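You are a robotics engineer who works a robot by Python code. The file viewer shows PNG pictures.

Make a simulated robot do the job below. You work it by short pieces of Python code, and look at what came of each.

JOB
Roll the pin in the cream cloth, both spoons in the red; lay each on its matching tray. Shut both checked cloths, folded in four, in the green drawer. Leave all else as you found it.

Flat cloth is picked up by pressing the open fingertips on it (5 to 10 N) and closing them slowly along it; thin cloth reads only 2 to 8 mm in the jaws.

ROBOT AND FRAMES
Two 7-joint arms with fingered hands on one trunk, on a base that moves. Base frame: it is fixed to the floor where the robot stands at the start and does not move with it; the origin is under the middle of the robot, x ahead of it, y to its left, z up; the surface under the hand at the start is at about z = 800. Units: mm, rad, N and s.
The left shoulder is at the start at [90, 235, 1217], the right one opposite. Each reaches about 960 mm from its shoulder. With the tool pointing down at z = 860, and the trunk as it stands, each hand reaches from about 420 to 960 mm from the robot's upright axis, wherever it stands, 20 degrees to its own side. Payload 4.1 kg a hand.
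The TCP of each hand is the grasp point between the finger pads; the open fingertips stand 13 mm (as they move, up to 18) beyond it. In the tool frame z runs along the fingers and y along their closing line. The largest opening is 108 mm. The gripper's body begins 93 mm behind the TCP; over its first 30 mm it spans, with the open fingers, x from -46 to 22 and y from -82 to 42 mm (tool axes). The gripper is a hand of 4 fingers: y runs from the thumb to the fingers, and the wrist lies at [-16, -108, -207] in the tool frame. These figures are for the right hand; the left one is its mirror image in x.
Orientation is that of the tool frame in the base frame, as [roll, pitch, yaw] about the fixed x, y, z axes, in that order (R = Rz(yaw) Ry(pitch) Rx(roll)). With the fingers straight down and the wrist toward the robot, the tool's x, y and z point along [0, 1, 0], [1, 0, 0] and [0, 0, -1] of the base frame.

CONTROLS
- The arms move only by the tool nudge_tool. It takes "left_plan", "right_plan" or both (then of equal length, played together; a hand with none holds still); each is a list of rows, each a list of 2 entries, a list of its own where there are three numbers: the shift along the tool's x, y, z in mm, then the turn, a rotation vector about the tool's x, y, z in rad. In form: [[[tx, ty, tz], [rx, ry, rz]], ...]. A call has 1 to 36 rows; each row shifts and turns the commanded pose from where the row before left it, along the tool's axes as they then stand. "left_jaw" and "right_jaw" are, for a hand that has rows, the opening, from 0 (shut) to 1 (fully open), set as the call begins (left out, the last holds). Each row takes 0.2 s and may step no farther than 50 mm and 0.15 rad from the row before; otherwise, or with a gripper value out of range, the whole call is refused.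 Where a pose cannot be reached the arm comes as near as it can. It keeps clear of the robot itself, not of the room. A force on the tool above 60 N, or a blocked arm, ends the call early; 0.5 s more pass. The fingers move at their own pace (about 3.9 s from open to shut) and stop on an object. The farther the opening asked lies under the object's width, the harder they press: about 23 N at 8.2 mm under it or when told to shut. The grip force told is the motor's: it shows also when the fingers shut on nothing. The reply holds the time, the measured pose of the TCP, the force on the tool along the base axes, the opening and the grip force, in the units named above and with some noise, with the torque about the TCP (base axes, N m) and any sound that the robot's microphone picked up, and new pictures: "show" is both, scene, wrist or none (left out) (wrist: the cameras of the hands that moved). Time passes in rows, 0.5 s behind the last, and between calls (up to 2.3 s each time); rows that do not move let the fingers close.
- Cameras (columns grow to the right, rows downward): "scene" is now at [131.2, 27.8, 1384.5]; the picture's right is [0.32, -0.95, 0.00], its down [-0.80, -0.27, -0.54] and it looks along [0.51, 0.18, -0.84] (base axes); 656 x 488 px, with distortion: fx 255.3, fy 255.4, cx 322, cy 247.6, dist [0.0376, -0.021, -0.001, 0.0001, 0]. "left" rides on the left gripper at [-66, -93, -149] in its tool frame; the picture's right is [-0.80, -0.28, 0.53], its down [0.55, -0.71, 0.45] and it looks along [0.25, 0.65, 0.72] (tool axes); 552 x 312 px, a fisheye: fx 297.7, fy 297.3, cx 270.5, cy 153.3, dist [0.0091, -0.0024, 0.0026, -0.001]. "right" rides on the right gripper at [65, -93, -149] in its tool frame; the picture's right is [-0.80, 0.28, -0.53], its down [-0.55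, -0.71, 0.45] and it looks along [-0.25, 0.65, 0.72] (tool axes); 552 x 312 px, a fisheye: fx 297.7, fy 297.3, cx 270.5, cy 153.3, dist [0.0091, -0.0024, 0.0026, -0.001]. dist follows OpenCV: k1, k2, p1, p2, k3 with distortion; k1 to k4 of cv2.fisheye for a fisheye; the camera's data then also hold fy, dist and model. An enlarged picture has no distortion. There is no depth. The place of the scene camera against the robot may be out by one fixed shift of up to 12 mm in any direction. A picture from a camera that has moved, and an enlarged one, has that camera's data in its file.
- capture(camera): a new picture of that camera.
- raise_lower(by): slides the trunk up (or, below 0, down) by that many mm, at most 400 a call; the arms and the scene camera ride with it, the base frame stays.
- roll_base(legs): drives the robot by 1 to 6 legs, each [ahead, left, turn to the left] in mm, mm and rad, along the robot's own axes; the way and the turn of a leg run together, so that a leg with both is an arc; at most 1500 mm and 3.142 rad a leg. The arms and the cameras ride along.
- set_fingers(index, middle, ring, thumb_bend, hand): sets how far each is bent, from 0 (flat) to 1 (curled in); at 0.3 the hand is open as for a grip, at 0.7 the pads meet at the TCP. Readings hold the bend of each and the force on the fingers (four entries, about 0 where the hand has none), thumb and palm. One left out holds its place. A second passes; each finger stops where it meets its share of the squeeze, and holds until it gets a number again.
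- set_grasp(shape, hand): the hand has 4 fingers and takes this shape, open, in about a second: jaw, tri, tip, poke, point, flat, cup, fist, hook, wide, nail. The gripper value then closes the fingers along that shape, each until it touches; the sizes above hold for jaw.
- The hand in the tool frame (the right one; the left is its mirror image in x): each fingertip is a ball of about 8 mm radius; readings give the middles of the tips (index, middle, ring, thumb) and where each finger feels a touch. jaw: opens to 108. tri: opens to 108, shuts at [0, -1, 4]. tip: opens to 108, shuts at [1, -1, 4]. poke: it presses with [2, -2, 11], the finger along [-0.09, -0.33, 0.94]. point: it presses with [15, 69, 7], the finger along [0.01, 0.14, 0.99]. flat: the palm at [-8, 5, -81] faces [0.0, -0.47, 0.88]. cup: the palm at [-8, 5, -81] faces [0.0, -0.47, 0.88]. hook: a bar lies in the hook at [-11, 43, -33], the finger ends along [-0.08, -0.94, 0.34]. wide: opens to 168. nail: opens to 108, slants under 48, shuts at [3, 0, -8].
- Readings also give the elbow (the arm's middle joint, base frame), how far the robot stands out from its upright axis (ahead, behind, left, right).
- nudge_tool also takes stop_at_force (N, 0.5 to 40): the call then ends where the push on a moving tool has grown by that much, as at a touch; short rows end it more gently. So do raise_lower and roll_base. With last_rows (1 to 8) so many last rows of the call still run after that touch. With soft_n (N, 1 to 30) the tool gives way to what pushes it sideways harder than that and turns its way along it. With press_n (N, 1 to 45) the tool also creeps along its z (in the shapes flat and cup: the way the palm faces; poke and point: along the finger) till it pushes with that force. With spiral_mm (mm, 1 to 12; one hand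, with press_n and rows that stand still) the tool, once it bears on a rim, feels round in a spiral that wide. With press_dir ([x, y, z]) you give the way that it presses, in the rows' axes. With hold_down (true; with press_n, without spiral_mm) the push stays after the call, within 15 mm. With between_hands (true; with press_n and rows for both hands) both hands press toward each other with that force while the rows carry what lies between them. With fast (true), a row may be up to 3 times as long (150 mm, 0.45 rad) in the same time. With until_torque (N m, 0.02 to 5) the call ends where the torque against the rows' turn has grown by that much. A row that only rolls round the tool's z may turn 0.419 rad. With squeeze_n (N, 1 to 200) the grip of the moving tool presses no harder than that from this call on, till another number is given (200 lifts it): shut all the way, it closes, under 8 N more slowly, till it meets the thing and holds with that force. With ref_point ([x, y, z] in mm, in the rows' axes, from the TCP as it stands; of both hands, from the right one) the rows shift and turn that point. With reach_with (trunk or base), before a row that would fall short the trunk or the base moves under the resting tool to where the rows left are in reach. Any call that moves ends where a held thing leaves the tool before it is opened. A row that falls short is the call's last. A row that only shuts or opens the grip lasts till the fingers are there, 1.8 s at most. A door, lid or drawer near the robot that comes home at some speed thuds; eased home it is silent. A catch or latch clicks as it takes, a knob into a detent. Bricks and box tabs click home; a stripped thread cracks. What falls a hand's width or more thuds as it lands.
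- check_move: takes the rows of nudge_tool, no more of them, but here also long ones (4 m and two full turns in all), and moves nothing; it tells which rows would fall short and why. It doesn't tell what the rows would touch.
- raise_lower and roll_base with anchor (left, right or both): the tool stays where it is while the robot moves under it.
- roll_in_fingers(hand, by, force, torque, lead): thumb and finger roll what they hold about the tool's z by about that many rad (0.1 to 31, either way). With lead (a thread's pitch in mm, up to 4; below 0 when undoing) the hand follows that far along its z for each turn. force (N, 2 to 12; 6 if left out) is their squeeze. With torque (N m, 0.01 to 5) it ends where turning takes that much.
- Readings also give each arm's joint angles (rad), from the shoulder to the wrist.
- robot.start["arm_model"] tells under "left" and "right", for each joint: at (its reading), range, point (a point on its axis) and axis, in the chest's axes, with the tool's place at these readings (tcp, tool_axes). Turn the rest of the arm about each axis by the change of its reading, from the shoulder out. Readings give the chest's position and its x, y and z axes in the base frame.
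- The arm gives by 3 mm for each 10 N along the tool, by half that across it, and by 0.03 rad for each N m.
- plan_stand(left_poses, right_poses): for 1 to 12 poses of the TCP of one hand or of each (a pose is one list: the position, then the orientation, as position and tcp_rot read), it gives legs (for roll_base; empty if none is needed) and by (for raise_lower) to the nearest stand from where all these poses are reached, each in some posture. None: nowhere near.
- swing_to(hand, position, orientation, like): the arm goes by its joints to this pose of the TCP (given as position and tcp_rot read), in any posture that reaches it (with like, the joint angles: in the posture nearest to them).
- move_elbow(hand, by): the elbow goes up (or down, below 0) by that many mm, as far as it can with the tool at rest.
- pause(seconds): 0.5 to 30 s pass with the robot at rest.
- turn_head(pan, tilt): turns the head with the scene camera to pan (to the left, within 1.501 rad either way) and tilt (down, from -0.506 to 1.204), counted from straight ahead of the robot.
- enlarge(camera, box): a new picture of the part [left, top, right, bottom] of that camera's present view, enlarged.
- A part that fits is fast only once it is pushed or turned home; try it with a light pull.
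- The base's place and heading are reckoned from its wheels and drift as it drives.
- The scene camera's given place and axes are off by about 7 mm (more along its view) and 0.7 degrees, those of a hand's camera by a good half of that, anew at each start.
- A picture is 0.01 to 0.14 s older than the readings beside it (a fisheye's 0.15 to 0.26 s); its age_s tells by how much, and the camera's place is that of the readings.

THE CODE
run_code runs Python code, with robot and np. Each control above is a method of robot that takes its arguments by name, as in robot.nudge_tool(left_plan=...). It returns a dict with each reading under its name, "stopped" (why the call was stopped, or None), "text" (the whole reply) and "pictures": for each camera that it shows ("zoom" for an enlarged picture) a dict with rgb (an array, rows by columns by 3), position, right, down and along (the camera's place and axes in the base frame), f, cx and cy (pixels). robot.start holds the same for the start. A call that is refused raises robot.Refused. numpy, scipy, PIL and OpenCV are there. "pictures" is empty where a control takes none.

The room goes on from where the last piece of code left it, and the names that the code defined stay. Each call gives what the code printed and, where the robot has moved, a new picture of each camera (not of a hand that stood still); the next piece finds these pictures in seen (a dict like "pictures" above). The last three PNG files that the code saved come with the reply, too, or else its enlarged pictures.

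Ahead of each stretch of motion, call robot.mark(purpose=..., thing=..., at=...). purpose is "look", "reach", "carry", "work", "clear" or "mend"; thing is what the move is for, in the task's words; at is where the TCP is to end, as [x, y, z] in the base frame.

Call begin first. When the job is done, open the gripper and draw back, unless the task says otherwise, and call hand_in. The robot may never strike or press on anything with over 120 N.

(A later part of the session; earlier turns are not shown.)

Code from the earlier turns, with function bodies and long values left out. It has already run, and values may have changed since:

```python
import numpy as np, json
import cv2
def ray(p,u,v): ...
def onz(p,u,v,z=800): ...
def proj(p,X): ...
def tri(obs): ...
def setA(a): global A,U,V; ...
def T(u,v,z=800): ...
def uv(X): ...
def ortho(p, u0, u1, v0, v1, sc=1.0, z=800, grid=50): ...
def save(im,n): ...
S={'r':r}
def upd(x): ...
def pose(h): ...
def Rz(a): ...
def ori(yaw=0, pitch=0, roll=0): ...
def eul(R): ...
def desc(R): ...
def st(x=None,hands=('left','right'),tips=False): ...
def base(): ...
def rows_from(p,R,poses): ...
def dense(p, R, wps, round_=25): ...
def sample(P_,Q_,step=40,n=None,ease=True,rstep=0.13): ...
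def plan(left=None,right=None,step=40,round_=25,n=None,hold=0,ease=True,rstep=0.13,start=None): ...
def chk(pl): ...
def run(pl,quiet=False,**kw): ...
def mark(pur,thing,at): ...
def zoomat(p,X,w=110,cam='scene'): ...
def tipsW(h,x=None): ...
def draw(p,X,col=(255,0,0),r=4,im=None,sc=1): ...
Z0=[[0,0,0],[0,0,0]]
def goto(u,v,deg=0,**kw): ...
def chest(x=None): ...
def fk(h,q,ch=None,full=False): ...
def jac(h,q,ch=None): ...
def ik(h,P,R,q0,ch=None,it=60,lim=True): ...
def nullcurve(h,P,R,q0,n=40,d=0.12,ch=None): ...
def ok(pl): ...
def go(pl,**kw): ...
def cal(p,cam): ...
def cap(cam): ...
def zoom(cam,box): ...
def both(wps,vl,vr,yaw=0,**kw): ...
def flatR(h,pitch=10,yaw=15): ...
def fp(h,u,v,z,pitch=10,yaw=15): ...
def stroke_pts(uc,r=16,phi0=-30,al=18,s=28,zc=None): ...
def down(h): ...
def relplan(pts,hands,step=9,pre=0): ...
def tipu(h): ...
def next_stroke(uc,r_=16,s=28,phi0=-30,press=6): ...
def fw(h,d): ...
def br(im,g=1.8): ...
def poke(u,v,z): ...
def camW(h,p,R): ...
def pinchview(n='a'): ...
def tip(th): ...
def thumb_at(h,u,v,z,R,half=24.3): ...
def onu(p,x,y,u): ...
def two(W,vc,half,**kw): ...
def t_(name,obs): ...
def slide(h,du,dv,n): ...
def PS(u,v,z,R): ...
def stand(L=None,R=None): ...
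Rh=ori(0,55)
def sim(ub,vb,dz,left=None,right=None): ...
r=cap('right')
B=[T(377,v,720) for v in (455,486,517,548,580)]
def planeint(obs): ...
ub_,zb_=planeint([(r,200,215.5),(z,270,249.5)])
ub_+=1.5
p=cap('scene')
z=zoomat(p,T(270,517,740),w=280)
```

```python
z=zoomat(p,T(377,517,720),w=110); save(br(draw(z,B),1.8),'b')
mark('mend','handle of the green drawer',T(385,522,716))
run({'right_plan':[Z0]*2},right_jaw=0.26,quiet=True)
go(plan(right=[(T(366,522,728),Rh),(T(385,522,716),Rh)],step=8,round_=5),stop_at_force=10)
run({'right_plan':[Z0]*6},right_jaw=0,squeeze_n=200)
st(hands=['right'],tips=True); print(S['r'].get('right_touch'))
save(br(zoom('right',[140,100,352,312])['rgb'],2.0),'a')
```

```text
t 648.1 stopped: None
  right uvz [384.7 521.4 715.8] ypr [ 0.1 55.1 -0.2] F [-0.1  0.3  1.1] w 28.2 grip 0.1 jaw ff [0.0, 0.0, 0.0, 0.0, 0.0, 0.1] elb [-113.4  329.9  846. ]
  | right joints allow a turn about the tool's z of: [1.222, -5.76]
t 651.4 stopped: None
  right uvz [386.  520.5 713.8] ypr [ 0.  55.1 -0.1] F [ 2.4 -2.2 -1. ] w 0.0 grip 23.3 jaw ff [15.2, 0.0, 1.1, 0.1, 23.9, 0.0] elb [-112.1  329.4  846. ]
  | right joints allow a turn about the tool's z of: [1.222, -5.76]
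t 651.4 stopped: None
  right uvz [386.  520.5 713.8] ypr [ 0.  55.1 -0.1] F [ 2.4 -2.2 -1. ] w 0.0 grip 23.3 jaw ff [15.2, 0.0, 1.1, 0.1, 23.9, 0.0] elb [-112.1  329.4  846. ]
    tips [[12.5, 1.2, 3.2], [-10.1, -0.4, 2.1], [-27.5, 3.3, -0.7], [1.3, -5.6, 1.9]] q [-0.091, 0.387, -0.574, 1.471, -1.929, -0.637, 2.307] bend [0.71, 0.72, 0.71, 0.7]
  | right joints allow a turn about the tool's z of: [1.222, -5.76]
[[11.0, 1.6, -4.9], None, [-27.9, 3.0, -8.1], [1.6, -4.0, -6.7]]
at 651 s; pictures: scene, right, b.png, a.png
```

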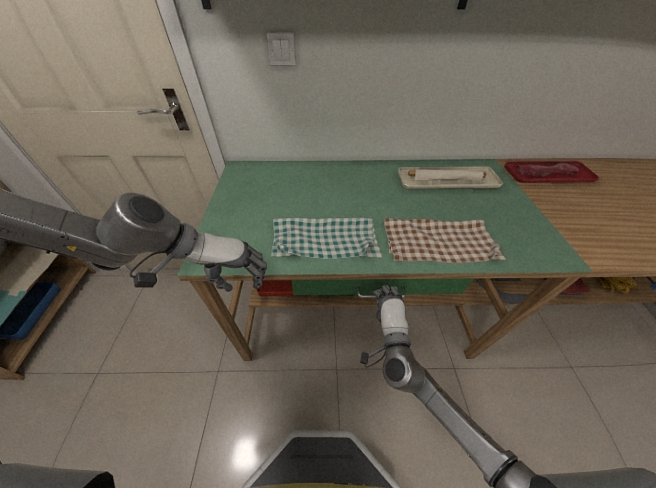

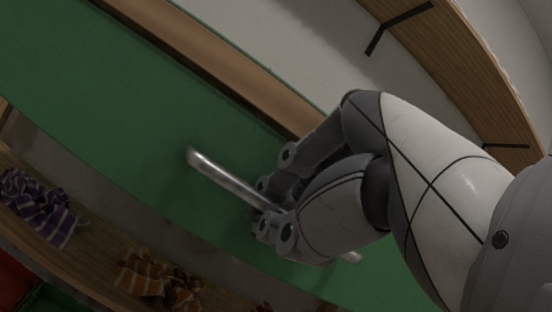

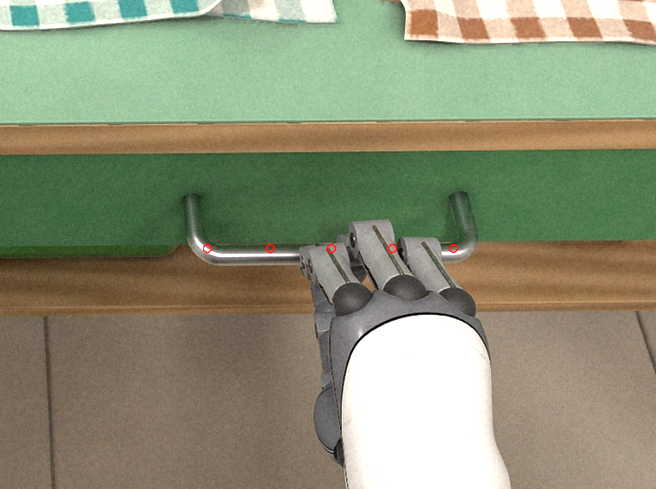

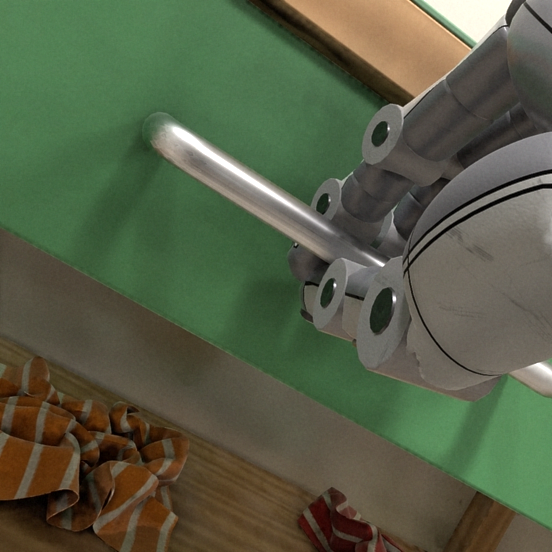

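```python
mark('work','green drawer',T(115,521,715))
go(plan(right=[(T(115,521,715),Rh)],step=20),stop_at_force=22)
st(hands=['right'],tips=True); print(S['r'].get('right_touch'))
p=cap('scene'); z=zoomat(p,T(270,517,740),w=280); save(br(z['rgb'],1.8),'b')
```

```text
t 662.7 stopped: None
  right uvz [115.6 519.  715.2] ypr [ 0.  55.1 -0.1] F [ 4.7 -4.9 -3.5] w 0.0 grip 22.7 jaw ff [14.8, 0.0, 1.7, 0.0, 33.8, 0.0] elb [-296.8  285.6  922. ]
  | right joints allow a turn about the tool's z of: [1.222, -2.793]
t 662.7 stopped: None
  right uvz [115.6 519.  715.2] ypr [ 0.  55.1 -0.1] F [ 4.7 -4.9 -3.5] w 0.0 grip 22.7 jaw ff [14.8, 0.0, 1.7, 0.0, 33.8, 0.0] elb [-296.8  285.6  922. ]
    tips [[9.7, 1.9, 4.7], [-8.8, -2.3, 2.8], [-28.5, 2.1, 1.0], [0.9, -6.9, 3.1]] q [-0.571, 0.571, -0.766, 1.742, -2.161, -0.972, 2.405] bend [0.71, 0.72, 0.71, 0.71]
  | right joints allow a turn about the tool's z of: [1.222, -2.793]
[[8.3, 1.4, -3.5], None, [-29.4, 2.5, -6.6], [-0.8, -5.4, -4.5]]
at 663 s; pictures: scene, right, b.png
```

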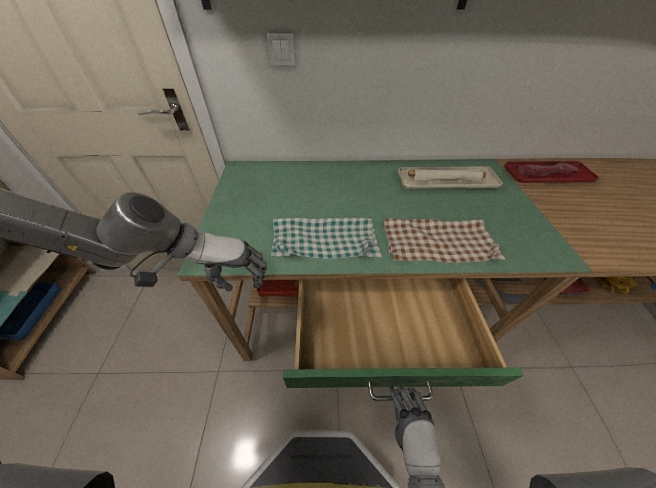

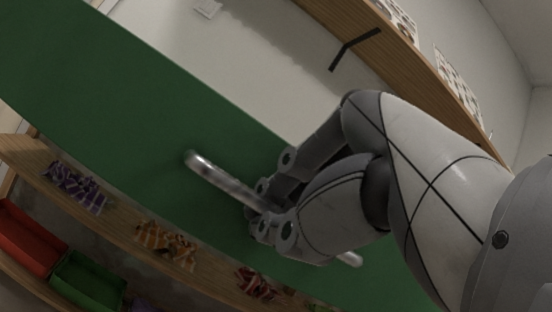

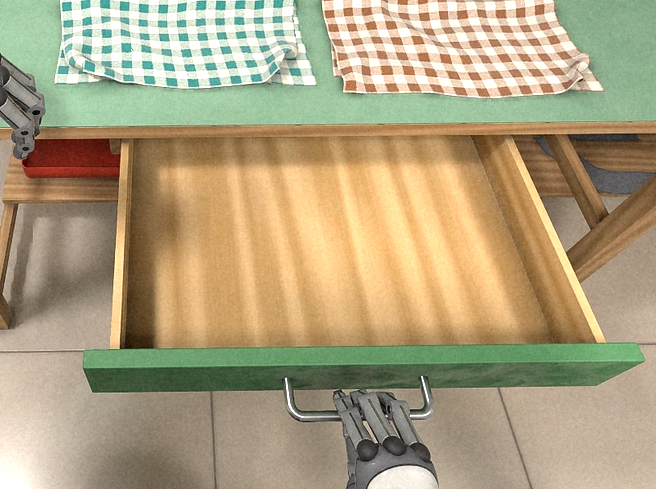

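```python
l=cap('left')
save(br(cv2.resize(l['rgb'],None,fx=2,fy=2,interpolation=cv2.INTER_CUBIC),1.8),'a')
for nm,px in [('front top inner L',(85,350)),('front top inner R',(639,344)),('front top outer L',(83,368)),('front top outer R',(645,361))]:
    print(nm,[uv(onz(z,*px,zz)) for zz in (760,768)])
for nm,px in [('left wall top in, near',(122,348)),('left wall top in, far',(128,140)),('right wall top in near',(596,343)),('right wall top in far',(503,137))]:
    print(nm,[uv(onz(z,*px,zz)) for zz in (745,755)])
for nm,px in [('right floor near',(556,343)),('right floor far',(472,140)),('left floor',(127,345))]:
    print(nm,[uv(onz(z,*px,zz)) for zz in (675,685,695)])
zg=zoomat(p,T(540,685,805),w=130)
save(br(ortho(zg,420,680,490,890,sc=2.4,z=803,grid=20),1.7),'b')
```

```text
front top inner L [array([154.5, 786. , 760. ]), array([152.2, 784.9, 768. ])]
front top inner R [array([158.8, 233. , 760. ]), array([156.5, 238.8, 768. ])]
front top outer L [array([138. , 786.4, 760. ]), array([136. , 785.3, 768. ])]
front top outer R [array([143.1, 235.1, 760. ]), array([141. , 240.9, 768. ])]
left wall top in, near [array([160.5, 750.6, 745. ]), array([157.7, 749.8, 755. ])]
left wall top in, far [array([413.6, 756.8, 745. ]), array([406.9, 755.9, 755. ])]
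right wall top in near [array([164.2, 265.6, 745. ]), array([161.3, 272.2, 755. ])]
right wall top in far [array([417., 270., 745.]), array([410.3, 276.5, 755. ])]
right floor near [array([184.6, 264.9, 675. ]), array([181.7, 270.8, 685. ]), array([178.8, 276.8, 695. ])]
right floor far [array([459.3, 270.6, 675. ]), array([452.6, 276.5, 685. ]), array([445.9, 282.3, 695. ])]
left floor [array([183.6, 750.9, 675. ]), array([180.7, 750.1, 685. ]), array([177.8, 749.4, 695. ])]
at 663 s; pictures: a.png, b.png
```

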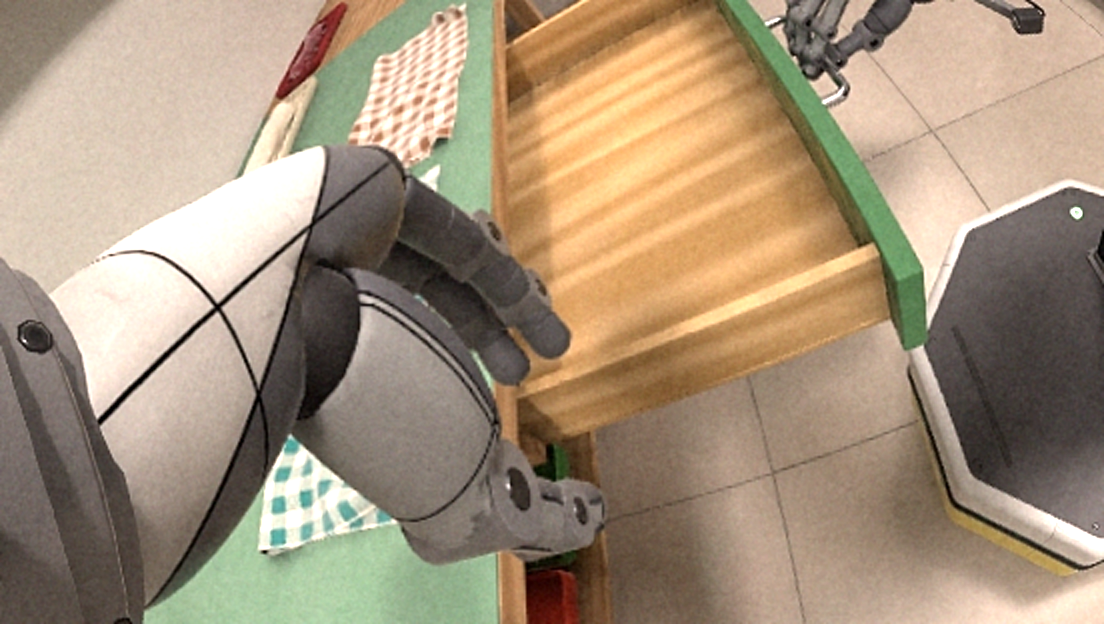

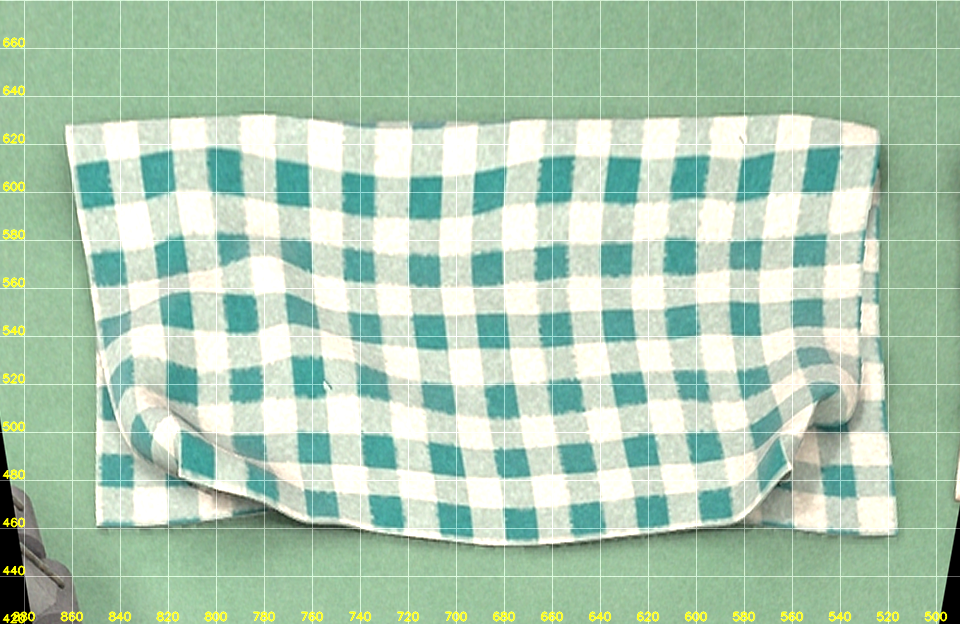

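```python
mark('clear','handle of the green drawer',T(85,521,740))
run({'right_plan':[Z0]*4},right_jaw=0.3,squeeze_n=200,quiet=True)
go(plan(right=[(T(88,521,735),Rh),(T(80,525,790),ori(5,42))],step=20,round_=15))
mark('reach','middle of the green checked cloth',T(555,688,850))
pl=plan(left=[(T(420,830,925),ori(-80,2)),(T(590,720,900),ori(-87,0)),(T(612,691,852),ori(-87,0))],
        right=[(T(170,560,890),ori(35,20)),(T(420,660,900),ori(80,3)),(T(497,684,852),ori(93,0))],step=35,round_=40)
print(len(pl['left_plan']))
go(pl,left_jaw=0.47,right_jaw=0.47)
st(tips=True)
l=cap('left'); r=cap('right')
save(np.vstack([br(ortho(l,440,660,560,820,sc=2.6,z=803,grid=20),2.0),br(ortho(r,440,660,560,820,sc=2.6,z=803,grid=20),2.0)]),'a')
```

```text
t 667.5 stopped: None
  right uvz [ 79.9 527.6 793.3] ypr [ 5.1 41.6  0.2] F [ 1.  -0.2  0. ] w 30.7 grip 0.0 jaw ff [0.0, 0.0, 0.0, 0.0, 0.0, 0.1] elb [-359.9  269.5  986. ]
  | right joints allow a turn about the tool's z of: [0.873, -2.094]
17
CHECK: right hand would fall short: row 4, 5, 6 (row 4: joint 4 at its end (1 is at the shoulder); short by 8.0 mm and 0.035 rad; another posture of the arm reaches the last pose; with reach_with the robot looks for a place from which the rows are in reach)
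Traceback (most recent call last):
  File "code193", line 8, in <module>
    go(pl,left_jaw=0.47,right_jaw=0.47)
    ~~^^^^^^^^^^^^^^^^^^^^^^^^^^^^^^^^^
  File "code30", line 7, in go
    if not ok(pl): raise RuntimeError('not in reach')
                   ^^^^^^^^^^^^^^^^^^^^^^^^^^^^^^^^^^
RuntimeError: not in reach
at 667 s; pictures: scene, right
```

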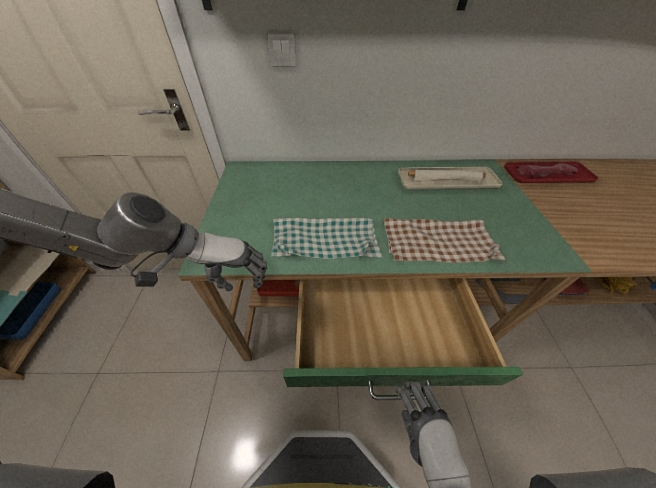

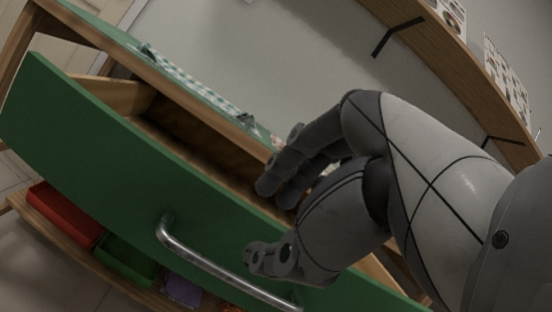

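```python
pl=plan(left=[(T(420,830,925),ori(-80,2)),(T(590,720,900),ori(-87,0)),(T(612,691,852),ori(-87,0))],
        right=[(T(160,535,825),ori(12,34)),(T(300,585,865),ori(42,18)),(T(440,660,885),ori(82,3)),(T(497,684,852),ori(93,0))],step=35,round_=40)
print(len(pl['left_plan']))
go(pl,left_jaw=0.47,right_jaw=0.47)
st(tips=True)
l=cap('left'); r=cap('right')
save(np.vstack([br(ortho(l,440,660,560,820,sc=2.6,z=803,grid=20),2.0),br(ortho(r,440,660,560,820,sc=2.6,z=803,grid=20),2.0)]),'a')
```

```text
16
CHECK: left hand would fall short: row 16 (row 16: joint 3 at its end (1 is at the shoulder); short by 14.0 mm and 0.0 rad; the last pose is in reach with the trunk moved by -50.0 mm; with reach_with the robot looks for a place from which the rows are in reach)
Traceback (most recent call last):
  File "code194", line 4, in <module>
    go(pl,left_jaw=0.47,right_jaw=0.47)
    ~~^^^^^^^^^^^^^^^^^^^^^^^^^^^^^^^^^
  File "code30", line 7, in go
    if not ok(pl): raise RuntimeError('not in reach')
                   ^^^^^^^^^^^^^^^^^^^^^^^^^^^^^^^^^^
RuntimeError: not in reach
at 667 s; pictures: scene
```

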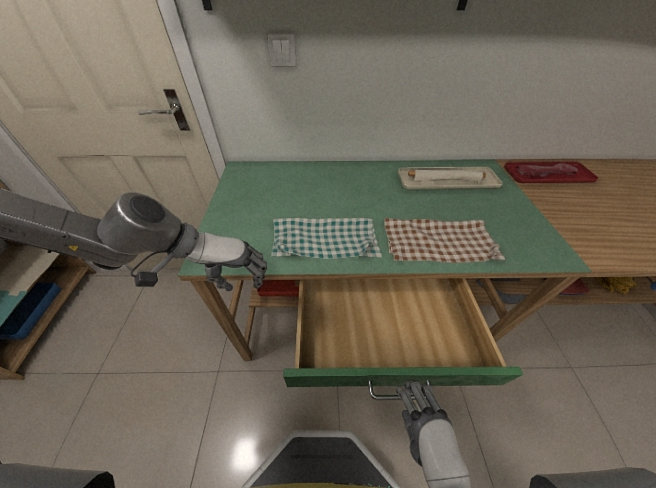

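```python
b0=base()[0]; print(b0)
YL=ori(-87,0); YR=ori(93,0)
def sim(ub,vb,dz,left,right,step=70):
    sh=T(b0[0]-ub,b0[1]-vb,-dz)
    f=lambda W:[(P+sh,R) for P,R in W]
    L=f(left);R=f(right)
    out={'left_plan':[],'right_plan':[]}; s={h:pose(h) for h in ('left','right')}
    for a,b in zip(L,R):
        pl=plan(left=[a],right=[b],step=step,rstep=0.4,ease=False,round_=1,start=s)
        for k in out: out[k]+=pl[k]
        s={'left':a,'right':b}
    return len(out['left_plan']),robot.check_move(**out)['text'].split('\n')[0][:300]
Lw=[(T(420,830,925),ori(-80,2)),(T(500,780,925),ori(-80,2)),(T(612,691,852),YL),(T(612,691,813),YL),(T(590,700,985),YL),(T(337,735,880),YL),(T(337,545,697),YL)]
Rw=[(T(190,535,825),ori(12,34)),(T(330,585,865),ori(42,18)),(T(497,684,852),YR),(T(497,684,813),YR),(T(475,693,985),YR),(T(222,730,880),YR),(T(222,540,697),YR)]
for o in [(-130,680,0),(-167,697,-70),(-140,670,-40),(-140,650,0),(-120,660,0)]:
    print(o,sim(*o,Lw,Rw,step=110))
```

```text
[-166.7  697.    -0.1]
(-130, 680, 0) (15, 'every row is in reach')
(-167, 697, -70) (16, 'right hand would fall short: row 2, 3, 4, 5 (row 2: joint 4 at its end (1 is at the shoulder); short by 16.0 mm and 0.017 rad; another posture of the arm reaches the last pose; with reach_with the robot looks for a place from which the rows are in reach)')
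(-140, 670, -40) (16, 'every row is in reach')
(-140, 650, 0) (15, 'every row is in reach')
(-120, 660, 0) (15, 'every row is in reach')
at 667 s; pictures: scene
```

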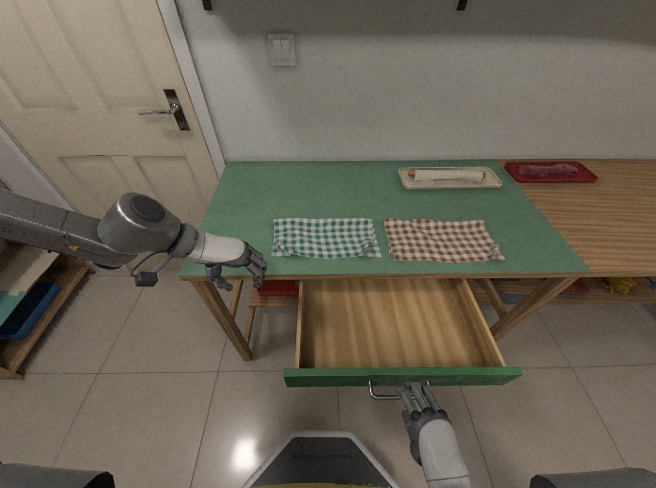

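```python
mark('reach','middle of the green checked cloth',T(555,688,858))
pl=plan(left=[(T(420,840,925),ori(-80,2)),(T(560,760,895),YL),(T(580,733,858),YL)],
        right=[(T(160,535,825),ori(12,34)),(T(300,595,865),ori(42,18)),(T(425,695,880),ori(82,3)),(T(465,726,858),YR)],step=35,round_=40)
go(pl,left_jaw=0.47,right_jaw=0.47)
goto(-135,655)
st(tips=True)
l=cap('left'); r=cap('right'); p=cap('scene')
save(np.vstack([br(ortho(l,440,660,500,880,sc=2.4,z=803,grid=20),2.0),br(ortho(r,440,660,500,880,sc=2.4,z=803,grid=20),2.0)]),'a')
```

```text
t 671.1 stopped: None
  left uvz [581.1 731.8 857.8] ypr [-87.1   0.2   0.1] F [0.7 1.  2.1] w 49.5 grip 0.0 jaw ff [0.0, 0.1, 0.0, 0.1, 0.0, 0.0] elb [ 303.4  973.2 1199. ]
  right uvz [464.9 725.1 859.5] ypr [93.   0.3 -0.3] F [-0.3  0.3  0.1] w 45.8 grip 0.1 jaw ff [0.0, 0.0, 0.0, 0.0, 0.0, 0.1] elb [ 279.   348.9 1147. ]
  | left joints allow a turn about the tool's z of: [0.175, -1.222]
  | right joints allow a turn about the tool's z of: [3.142, -1.396]
base (array([-133.5,  657.2,   -0. ]), 1207.0, [800.0, 290.0, 360.0, 420.0]) None
t 672.6 stopped: None
  left uvz [612.2 691.9 857.8] ypr [-86.9   0.   -0.2] F [-1.   0.7  0.6] w 49.5 grip 0.0 jaw ff [0.1, 0.0, 0.0, 0.0, 0.0, 0.0] elb [ 334.   931.2 1199. ]
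    tips [[-8.4, 32.7, 4.4], [9.8, 33.3, 4.8], [27.8, 34.4, 0.5], [3.3, -33.1, 3.4]] q [1.517, 0.45, -2.208, 0.77, 0.019, 0.857, 1.468] bend [0.51, 0.51, 0.51, 0.52]
  right uvz [496.1 684.8 859.6] ypr [93.   0.2 -0.1] F [-0.7  1.3 -1.6] w 45.8 grip 0.1 jaw ff [0.0, 0.1, 0.0, 0.0, 0.0, 0.0] elb [ 311.   308.6 1147. ]
    tips [[7.8, 32.5, 4.9], [-9.6, 33.1, 3.0], [-26.3, 34.0, 0.2], [-2.7, -32.1, 2.8]] q [1.269, 0.606, -1.344, 1.567, 1.714, -0.834, -0.565] bend [0.51, 0.51, 0.51, 0.53]
at 673 s; pictures: scene, right, left, a.png
```

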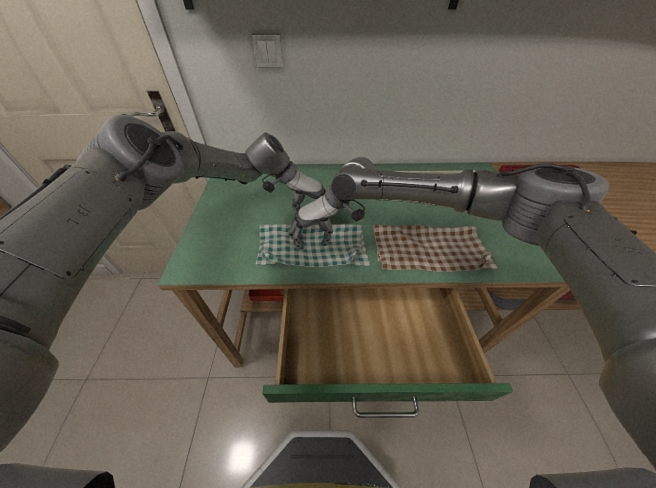

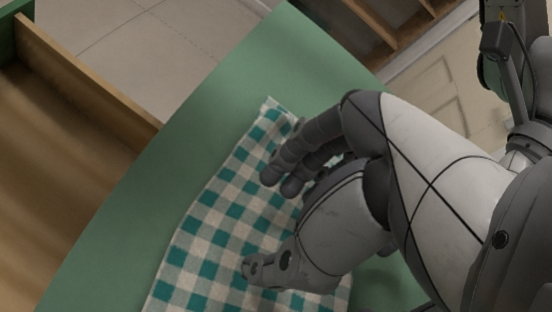

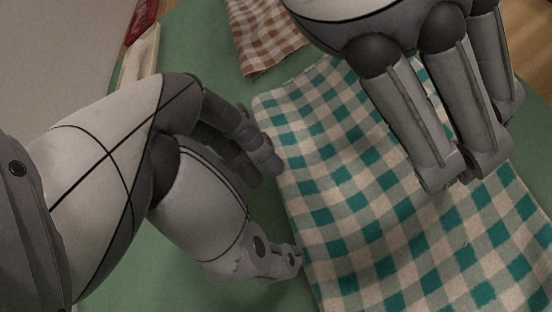

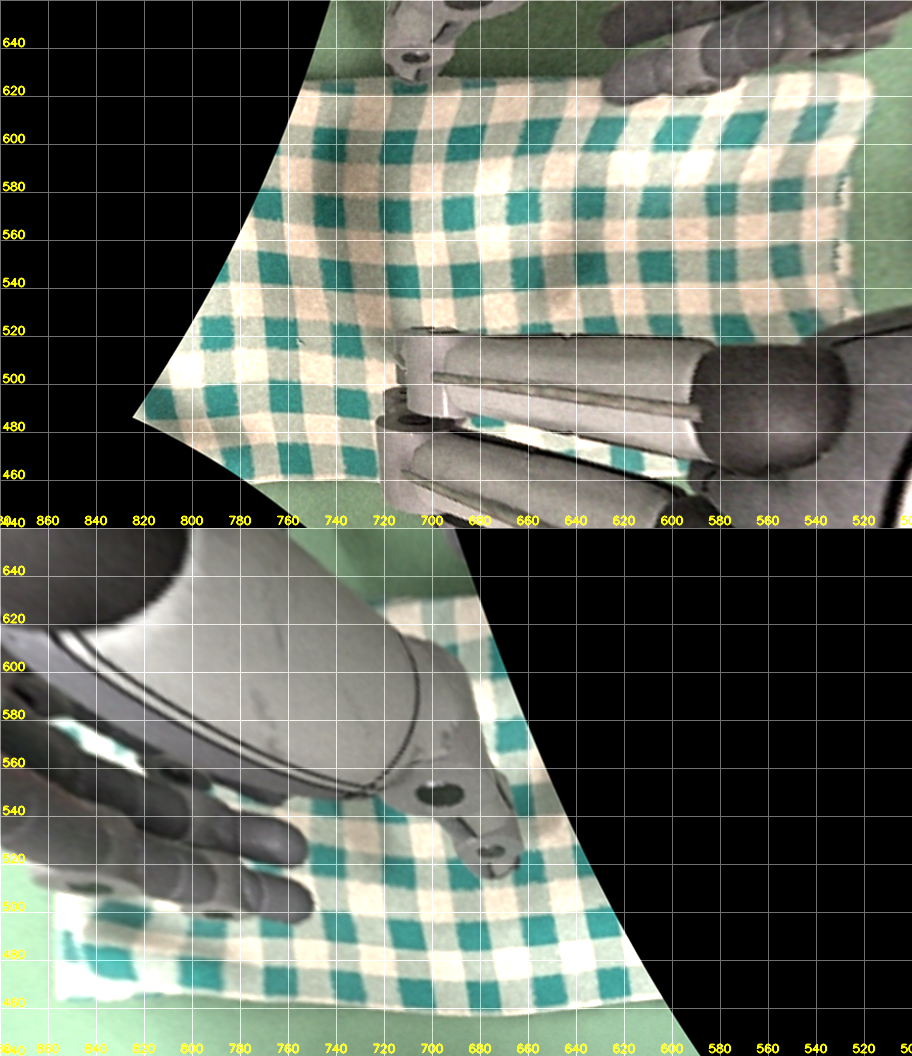

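```python
mark('work','green checked cloth, second fold',T(553,688,840))
go(plan(left=[(T(610,692,814),YL)],right=[(T(497,684,814),YR)],step=12),left_jaw=0.48,right_jaw=0.48)
run({'left_plan':[Z0]*3,'right_plan':[Z0]*3},press_n=9)
run({'left_plan':[Z0]*12,'right_plan':[Z0]*12},press_n=9,left_jaw=0,right_jaw=0,squeeze_n=16)
ul=uv(pose('left')[0]);ur=uv(pose('right')[0])
go(plan(left=[(T(ul[0],ul[1],842),YL)],right=[(T(ur[0],ur[1],842),YR)],step=7,hold=1))
st(tips=True)
p=cap('scene'); z=zoomat(p,T(540,688,810),w=130); save(br(z['rgb'],1.7),'b')
save(np.hstack([br(zoom('left',[190,60,442,312])['rgb'],2.0),br(zoom('right',[110,60,362,312])['rgb'],2.0)]),'a')
```

```text
t 674.1 stopped: None
  left uvz [610.1 692.1 814.1] ypr [-86.9   0.1   0.1] F [-1.4  2.8  3.3] w 51.0 grip 0.1 jaw ff [0.0, 0.1, 0.0, 0.1, 0.0, 0.0] elb [ 330.2  922.8 1161. ]
  right uvz [496.7 684.8 814.5] ypr [93.1  0.3 -0.1] F [-0.4  0.1  1.4] w 49.9 grip 0.1 jaw ff [0.0, 0.0, 0.1, 0.1, 0.0, 0.1] elb [ 306.8  317.7 1118. ]
  | left joints allow a turn about the tool's z of: [0.175, -1.222]
  | right joints allow a turn about the tool's z of: [3.142, -1.222]
t 675.3 stopped: None
  left uvz [609.9 691.9 813.6] ypr [-87.    0.4   0.2] F [-1.9  2.3  8. ] w 50.6 grip 0.0 jaw ff [0.0, 0.0, 0.0, 0.0, 0.0, 0.0] elb [ 329.7  921.5 1158. ]
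  right uvz [496.6 684.9 814. ] ypr [93.   0.3 -0.2] F [-2.   0.2 10.3] w 50.6 grip 0.1 jaw ff [0.0, 0.0, 0.0, 0.0, 0.0, 0.0] elb [ 306.3  318.6 1117. ]
  | left joints allow a turn about the tool's z of: [0.0, -1.222]
  | right joints allow a turn about the tool's z of: [3.142, -1.222]
t 680.8 stopped: None
  left uvz [609.1 691.9 812.4] ypr [-87.1   0.3   0.1] F [-2.8  2.5  8.4] w 12.3 grip 16.1 jaw ff [0.0, 0.1, 0.1, 0.1, 0.0, 0.0] elb [ 329.2  920.1 1156. ]
  right uvz [497.  686.6 815.2] ypr [93.3  0.2 -0.2] F [-0.1  4.7 10.2] w 0.0 grip 15.8 jaw ff [0.1, 0.0, 0.1, 0.1, 0.1, 0.0] elb [ 307.3  321.2 1117. ]
  | left joints allow a turn about the tool's z of: [0.175, -1.222]
  | right joints allow a turn about the tool's z of: [3.142, -1.222]
t 681.9 stopped: stopped in row 4 (right hand): the held thing left the tool; the commanded pose is now the measured one
  left uvz [609.8 691.8 826.7] ypr [-87.    0.1   0.2] F [-1.2  1.2  1.4] w 9.8 grip 16.2 jaw ff [0.0, 0.1, 0.0, 0.0, 0.0, 0.1] elb [ 331.6  926.8 1173. ]
  right uvz [497.1 684.5 827.4] ypr [93.1 -0.   0. ] F [-0.5  0.8 -0.7] w 0.0 grip 16.3 jaw ff [0.0, 0.0, 0.0, 0.0, 0.0, 0.0] elb [ 307.6  315.9 1125. ]
  | left joints allow a turn about the tool's z of: [0.175, -1.222]
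  | right joints allow a turn about the tool's z of: [3.142, -1.222]
  | stopped in row 4 (right hand): the held thing left the tool; the commanded pose is now the measured one
t 681.9 stopped: stopped in row 4 (right hand): the held thing left the tool; the commanded pose is now the measured one
  left uvz [609.8 691.8 826.7] ypr [-87.    0.1   0.2] F [-1.2  1.2  1.4] w 9.8 grip 16.2 jaw ff [0.0, 0.1, 0.0, 0.0, 0.0, 0.1] elb [ 331.6  926.8 1173. ]
    tips [[-8.2, 20.2, 2.4], [9.7, 14.5, 3.5], [27.9, 15.4, -0.1], [-3.3, 3.3, -0.7]] q [1.459, 0.421, -2.196, 0.719, 0.014, 0.846, 1.438] bend [0.61, 0.65, 0.65, 0.72]
  right uvz [497.1 684.5 827.4] ypr [93.1 -0.   0. ] F [-0.5  0.8 -0.7] w 0.0 grip 16.3 jaw ff [0.0, 0.0, 0.0, 0.0, 0.0, 0.0] elb [ 307.6  315.9 1125. ]
    tips [[8.7, 9.0, 3.2], [-10.8, -2.3, 3.4], [-26.8, 0.2, 0.1], [2.8, 0.1, -0.6]] q [1.22, 0.569, -1.342, 1.515, 1.688, -0.829, -0.607] bend [0.7, 0.73, 0.72, 0.73]
  | left joints allow a turn about the tool's z of: [0.175, -1.222]
  | right joints allow a turn about the tool's z of: [3.142, -1.222]
  | stopped in row 4 (right hand): the held thing left the tool; the commanded pose is now the measured one
at 683 s; pictures: scene, right, left, b.png, a.png
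```

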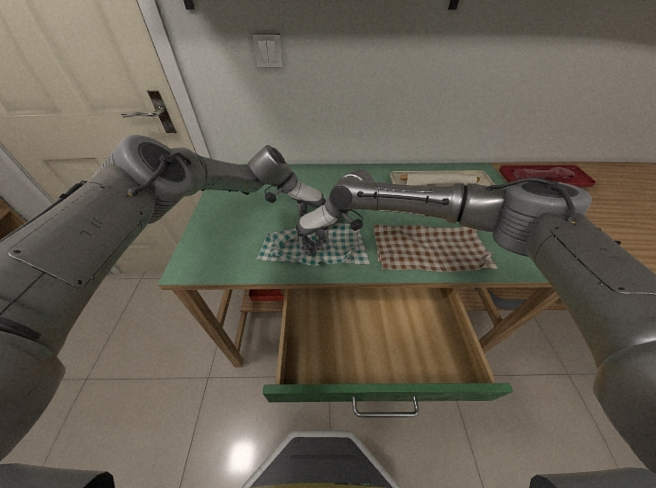

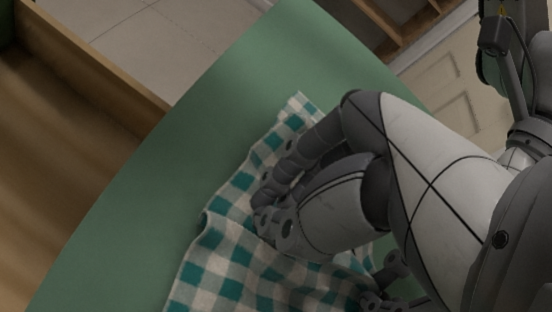

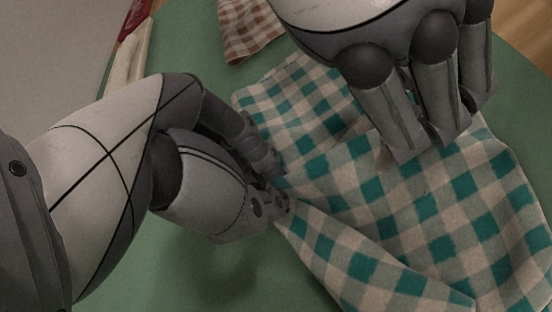

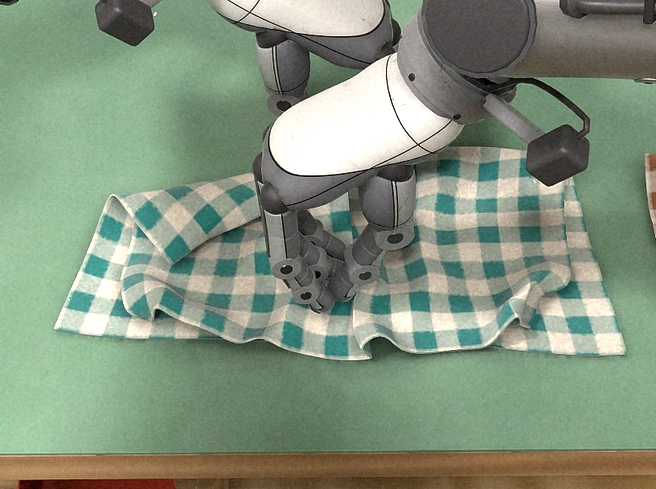

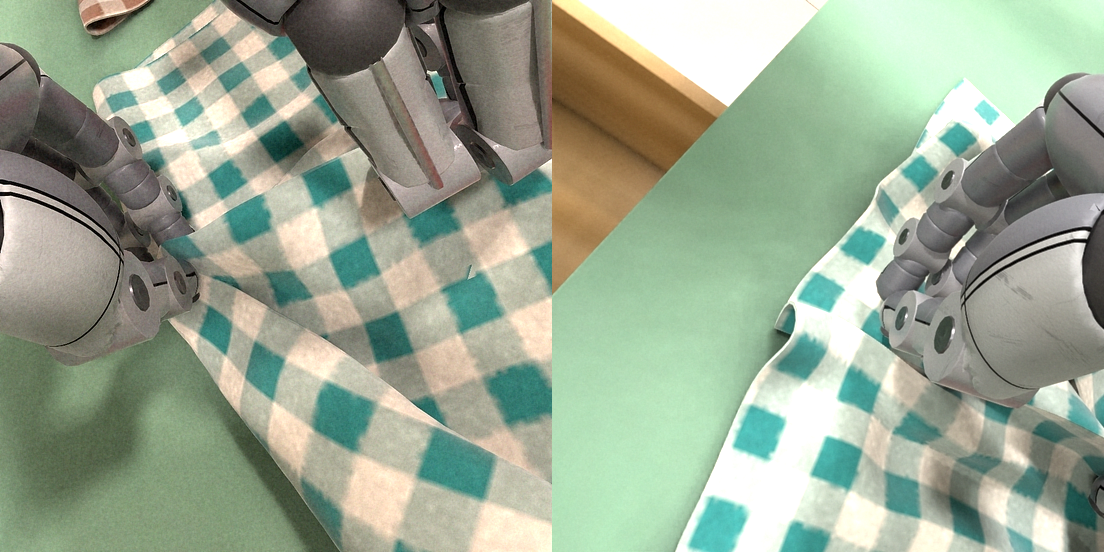

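```python
mark('mend','left end of the green checked cloth',T(540,830,890))
run({'left_plan':[Z0]*4,'right_plan':[Z0]*4},left_jaw=0.4,right_jaw=0.4,squeeze_n=200,quiet=True)
b0=base()[0]
pl=plan(left=[(T(606,700,870),YL),(T(560,800,905),ori(-88,2)),(T(470,815,900),ori(-90,2))],right=[(T(497,676,870),YR),(T(510,600,905),ori(92,2)),(T(590,570,900),ori(90,2))],step=28,round_=25)
go(pl)
goto(-133,790)
st()
p=cap('scene'); z=zoomat(p,T(540,760,805),w=120); save(br(z['rgb'],1.7),'b')
save(br(ortho(z,430,670,620,900,sc=3.2,z=803,grid=20),1.7),'a')
l=cap('left'); r=cap('right')
save(np.hstack([br(zoomat(l,T(530,820,808),w=170,cam='left')['rgb'],2.0),br(zoomat(r,T(560,820,808),w=170,cam='right')['rgb'],2.0)]),'c')
```

```text
t 687.6 stopped: None
  left uvz [469.7 815.1 900.2] ypr [-90.    2.2   0. ] F [-1.9  0.9  0.5] w 43.6 grip 0.0 jaw ff [0.0, 0.0, 0.1, 0.0, 0.0, 0.0] elb [ 260.5 1110.9 1288. ]
  right uvz [589.9 570.4 900.6] ypr [90.2  1.9 -0.2] F [-1.1  1.7 -1.5] w 42.4 grip 0.1 jaw ff [0.1, 0.1, 0.0, 0.1, 0.1, 0.0] elb [ 305.8  286.4 1160. ]
  | left joints allow a turn about the tool's z of: [6.283, -3.84]
  | right joints allow a turn about the tool's z of: [3.665, -0.524]
base (array([-140. ,  788.8,   -0.2]), 1207.3, [800.0, 290.0, 540.0, 440.0]) None
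t 689.5 stopped: None
  left uvz [470.2 947.4 900.2] ypr [-89.9   2.2   0. ] F [-0.2 -0.5  0.9] w 43.6 grip 0.1 jaw ff [0.0, 0.0, 0.1, 0.0, 0.0, 0.0] elb [ 261.2 1242.5 1288. ]
  right uvz [590.5 702.8 900.3] ypr [90.3  1.8 -0.2] F [0.3 2.  0. ] w 42.4 grip 0.0 jaw ff [0.0, 0.1, 0.0, 0.0, 0.0, 0.0] elb [ 306.5  417.9 1160. ]
at 690 s; pictures: scene, right, left, b.png, a.png, c.png
```

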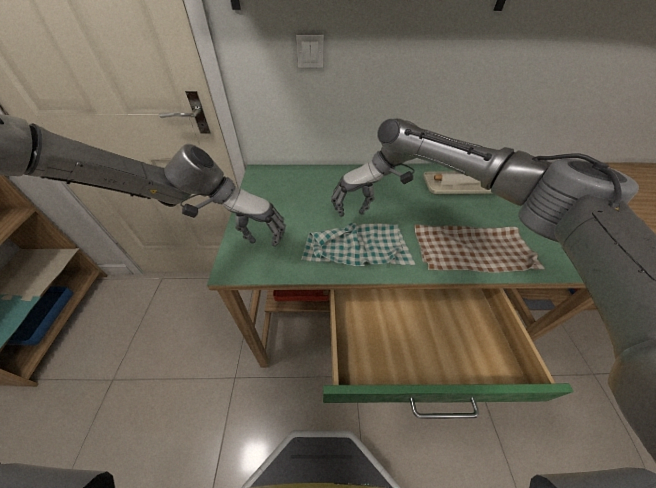

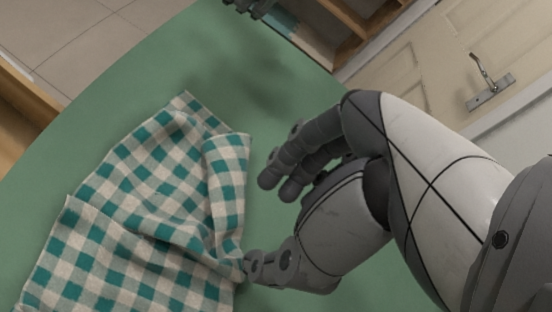

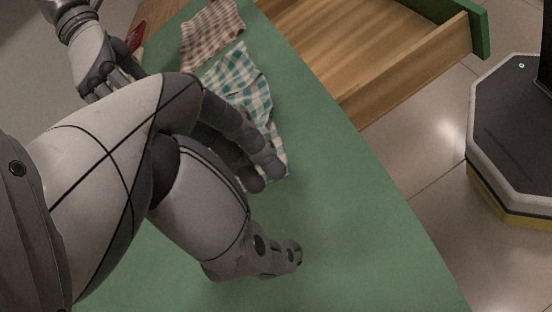

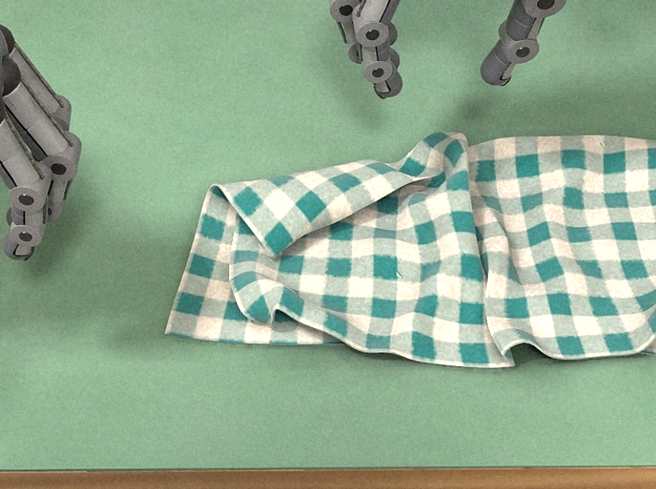

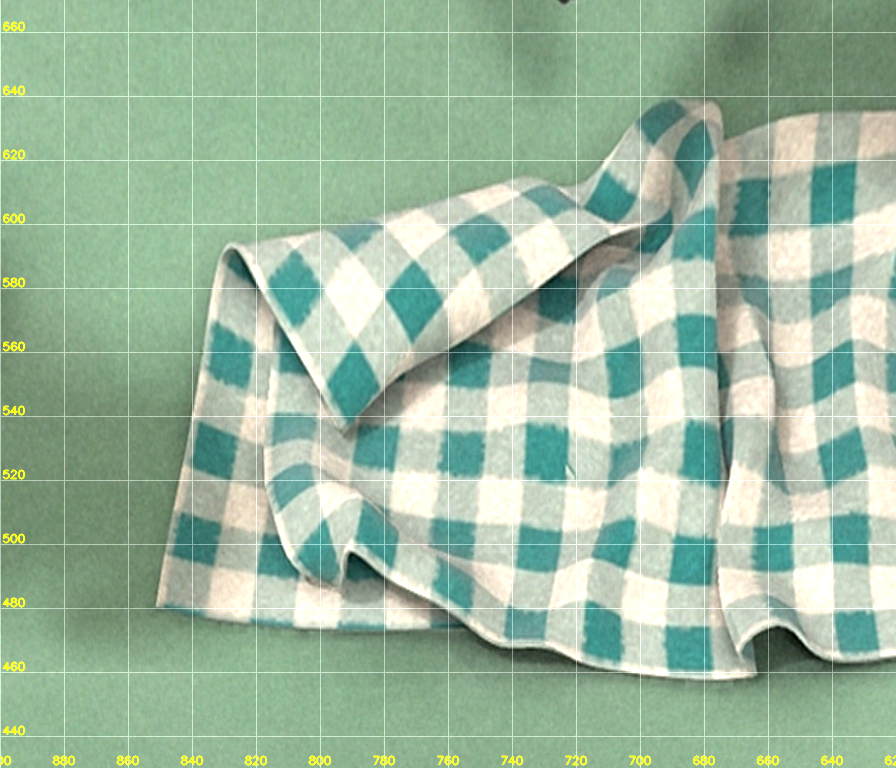

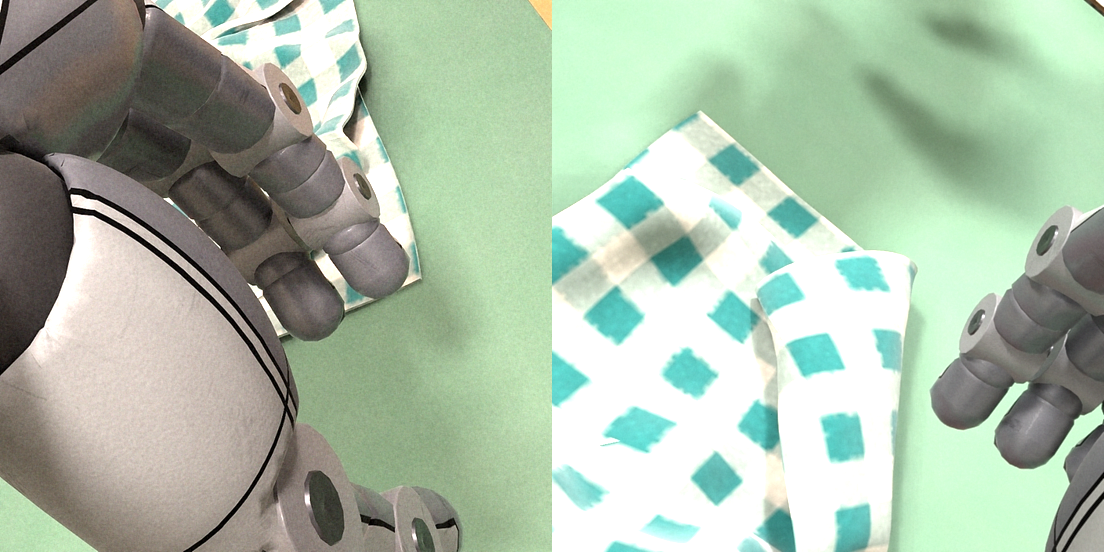

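```python
zr=zoomat(r,T(560,820,808),w=170,cam='right'); zl=zoomat(l,T(530,820,808),w=170,cam='left')
z=zoomat(p,T(540,795,805),w=55); 
zr2=zoomat(r,T(550,790,808),w=130,cam='right')
save(np.hstack([br(z['rgb'],1.6),br(zr2['rgb'],1.3)[:489]]),'a')
```

```text
at 690 s; pictures: a.png
```

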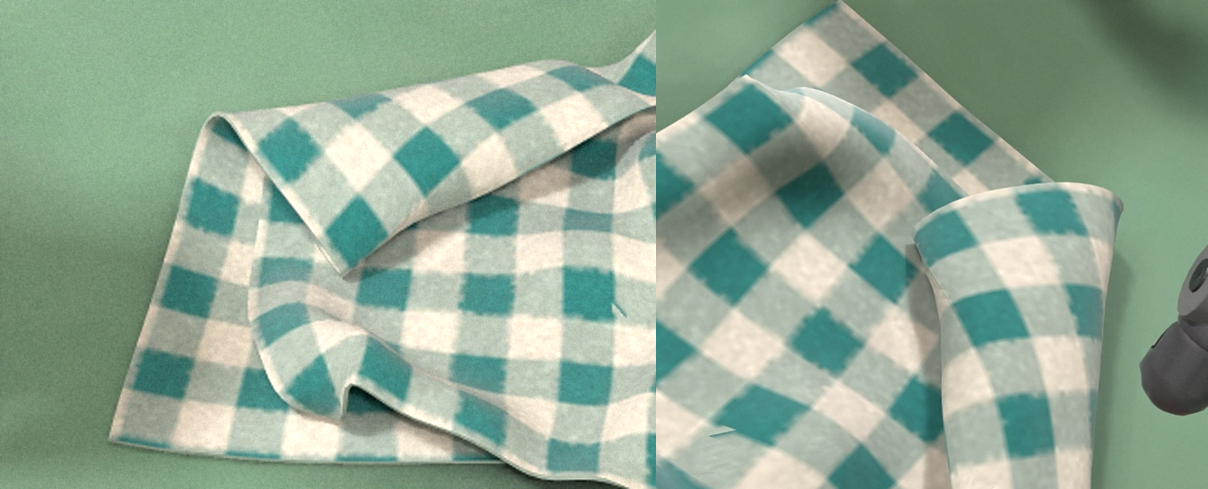

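```python
o=656
t_('flap tip',[(z,343,276),(zr2,915-o,243)])
t_('flap teal tip',[(z,359,235),(zr2,948-o,235)])
t_('flap teal 2 (side)',[(z,289,149),(zr2,1052-o,212)])
t_('flap teal 3 (fold)',[(z,425,160),(zr2,987-o,317)])
t_('flap teal 4',[(z,502,110),(zr2,1028-o,425)])
t_('ear crease',[(z,352,383),(zr2,746-o,77)])
t_('top teal',[(z,384,287),(zr2,805-o,200)])
t_('top teal b',[(z,490,294),(zr2,728-o,267)])
t_('bottom corner',[(z,109,441),(zr2,841-o,1)])
t_('bottom teal',[(z,163,371),(zr2,884-o,70)])
```

```text
flap tip [537.3 794.6 802.7] [2.7, 2.7]
flap teal tip [541.4 791.1 815.6] [3.9, 3.9]
flap teal 2 (side) [560.3 808.3 826.7] [2.6, 2.6]
flap teal 3 (fold) [559.4 772.8 822.9] [2.3, 2.3]
flap teal 4 [578.7 752.7 823.1] [3.2, 3.2]
ear crease [484.1 792.1 823.1] [2.5, 2.5]
top teal [513.5 780.5 819.2] [2.8, 2.8]
top teal b [509.5 753.6 821.1] [3.1, 3.1]
bottom corner [484.7 853.1 799.9] [2.9, 2.9]
bottom teal [505.6 840.  801.4] [2.2, 2.2]
at 690 s; pictures: none, as the robot has not moved
```

```python
mark('mend','middle of the green checked cloth',T(545,685,865))
pl=plan(left=[(T(590,930,900),ori(-88,1)),(T(612,815,868),YL)],right=[(T(480,700,895),ori(91,1)),(T(468,815,860),ori(90,-3))],step=30,round_=30)
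go(pl,left_jaw=0.5,right_jaw=0.3)
goto(-133,660)
st()
p=cap('scene'); z=zoomat(p,T(520,685,805),w=130); save(br(z['rgb'],1.7),'b')
l=cap('left'); r=cap('right')
save(np.hstack([br(zoom('left',[190,40,462,312])['rgb'],2.0),br(zoom('right',[90,40,362,312])['rgb'],2.0)]),'c')
save(np.vstack([br(ortho(l,440,660,500,880,sc=2.4,z=803,grid=20),2.0),br(ortho(r,440,660,500,880,sc=2.4,z=803,grid=20),2.0)]),'a')
```

```text
t 692.7 stopped: None
  left uvz [612.  814.7 868.1] ypr [-87.1  -0.2  -0.1] F [-0.4  0.1  1.4] w 52.3 grip 0.1 jaw ff [0.1, 0.0, 0.1, 0.0, 0.1, 0.0] elb [ 334.2 1061.4 1201. ]
  right uvz [467.6 815.5 860.3] ypr [90. -3.  0.] F [ 1.   0.6 -0.5] w 31.3 grip 0.0 jaw ff [0.1, 0.0, 0.0, 0.0, 0.0, 0.1] elb [ 308.2  428.6 1149. ]
  | left joints allow a turn about the tool's z of: [0.175, -1.047]
  | right joints allow a turn about the tool's z of: [2.967, -1.396]
base (array([-125.7,  659.6,    0.1]), 1207.5, [800.0, 290.0, 360.0, 420.0]) None
t 694.1 stopped: None
  left uvz [619.4 696.2 867.8] ypr [-86.8   0.   -0.1] F [-0.2  0.2  0.8] w 52.3 grip 0.1 jaw ff [0.0, 0.1, 0.0, 0.0, 0.0, 0.0] elb [ 340.5  938.6 1201. ]
  right uvz [474.8 695.5 860.6] ypr [90.4 -3.2  0. ] F [-0.6  1.3 -2.1] w 31.3 grip 0.1 jaw ff [0.0, 0.1, 0.1, 0.0, 0.1, 0.1] elb [ 318.   305.3 1149. ]
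at 694 s; pictures: scene, right, left, b.png, c.png, a.png
```

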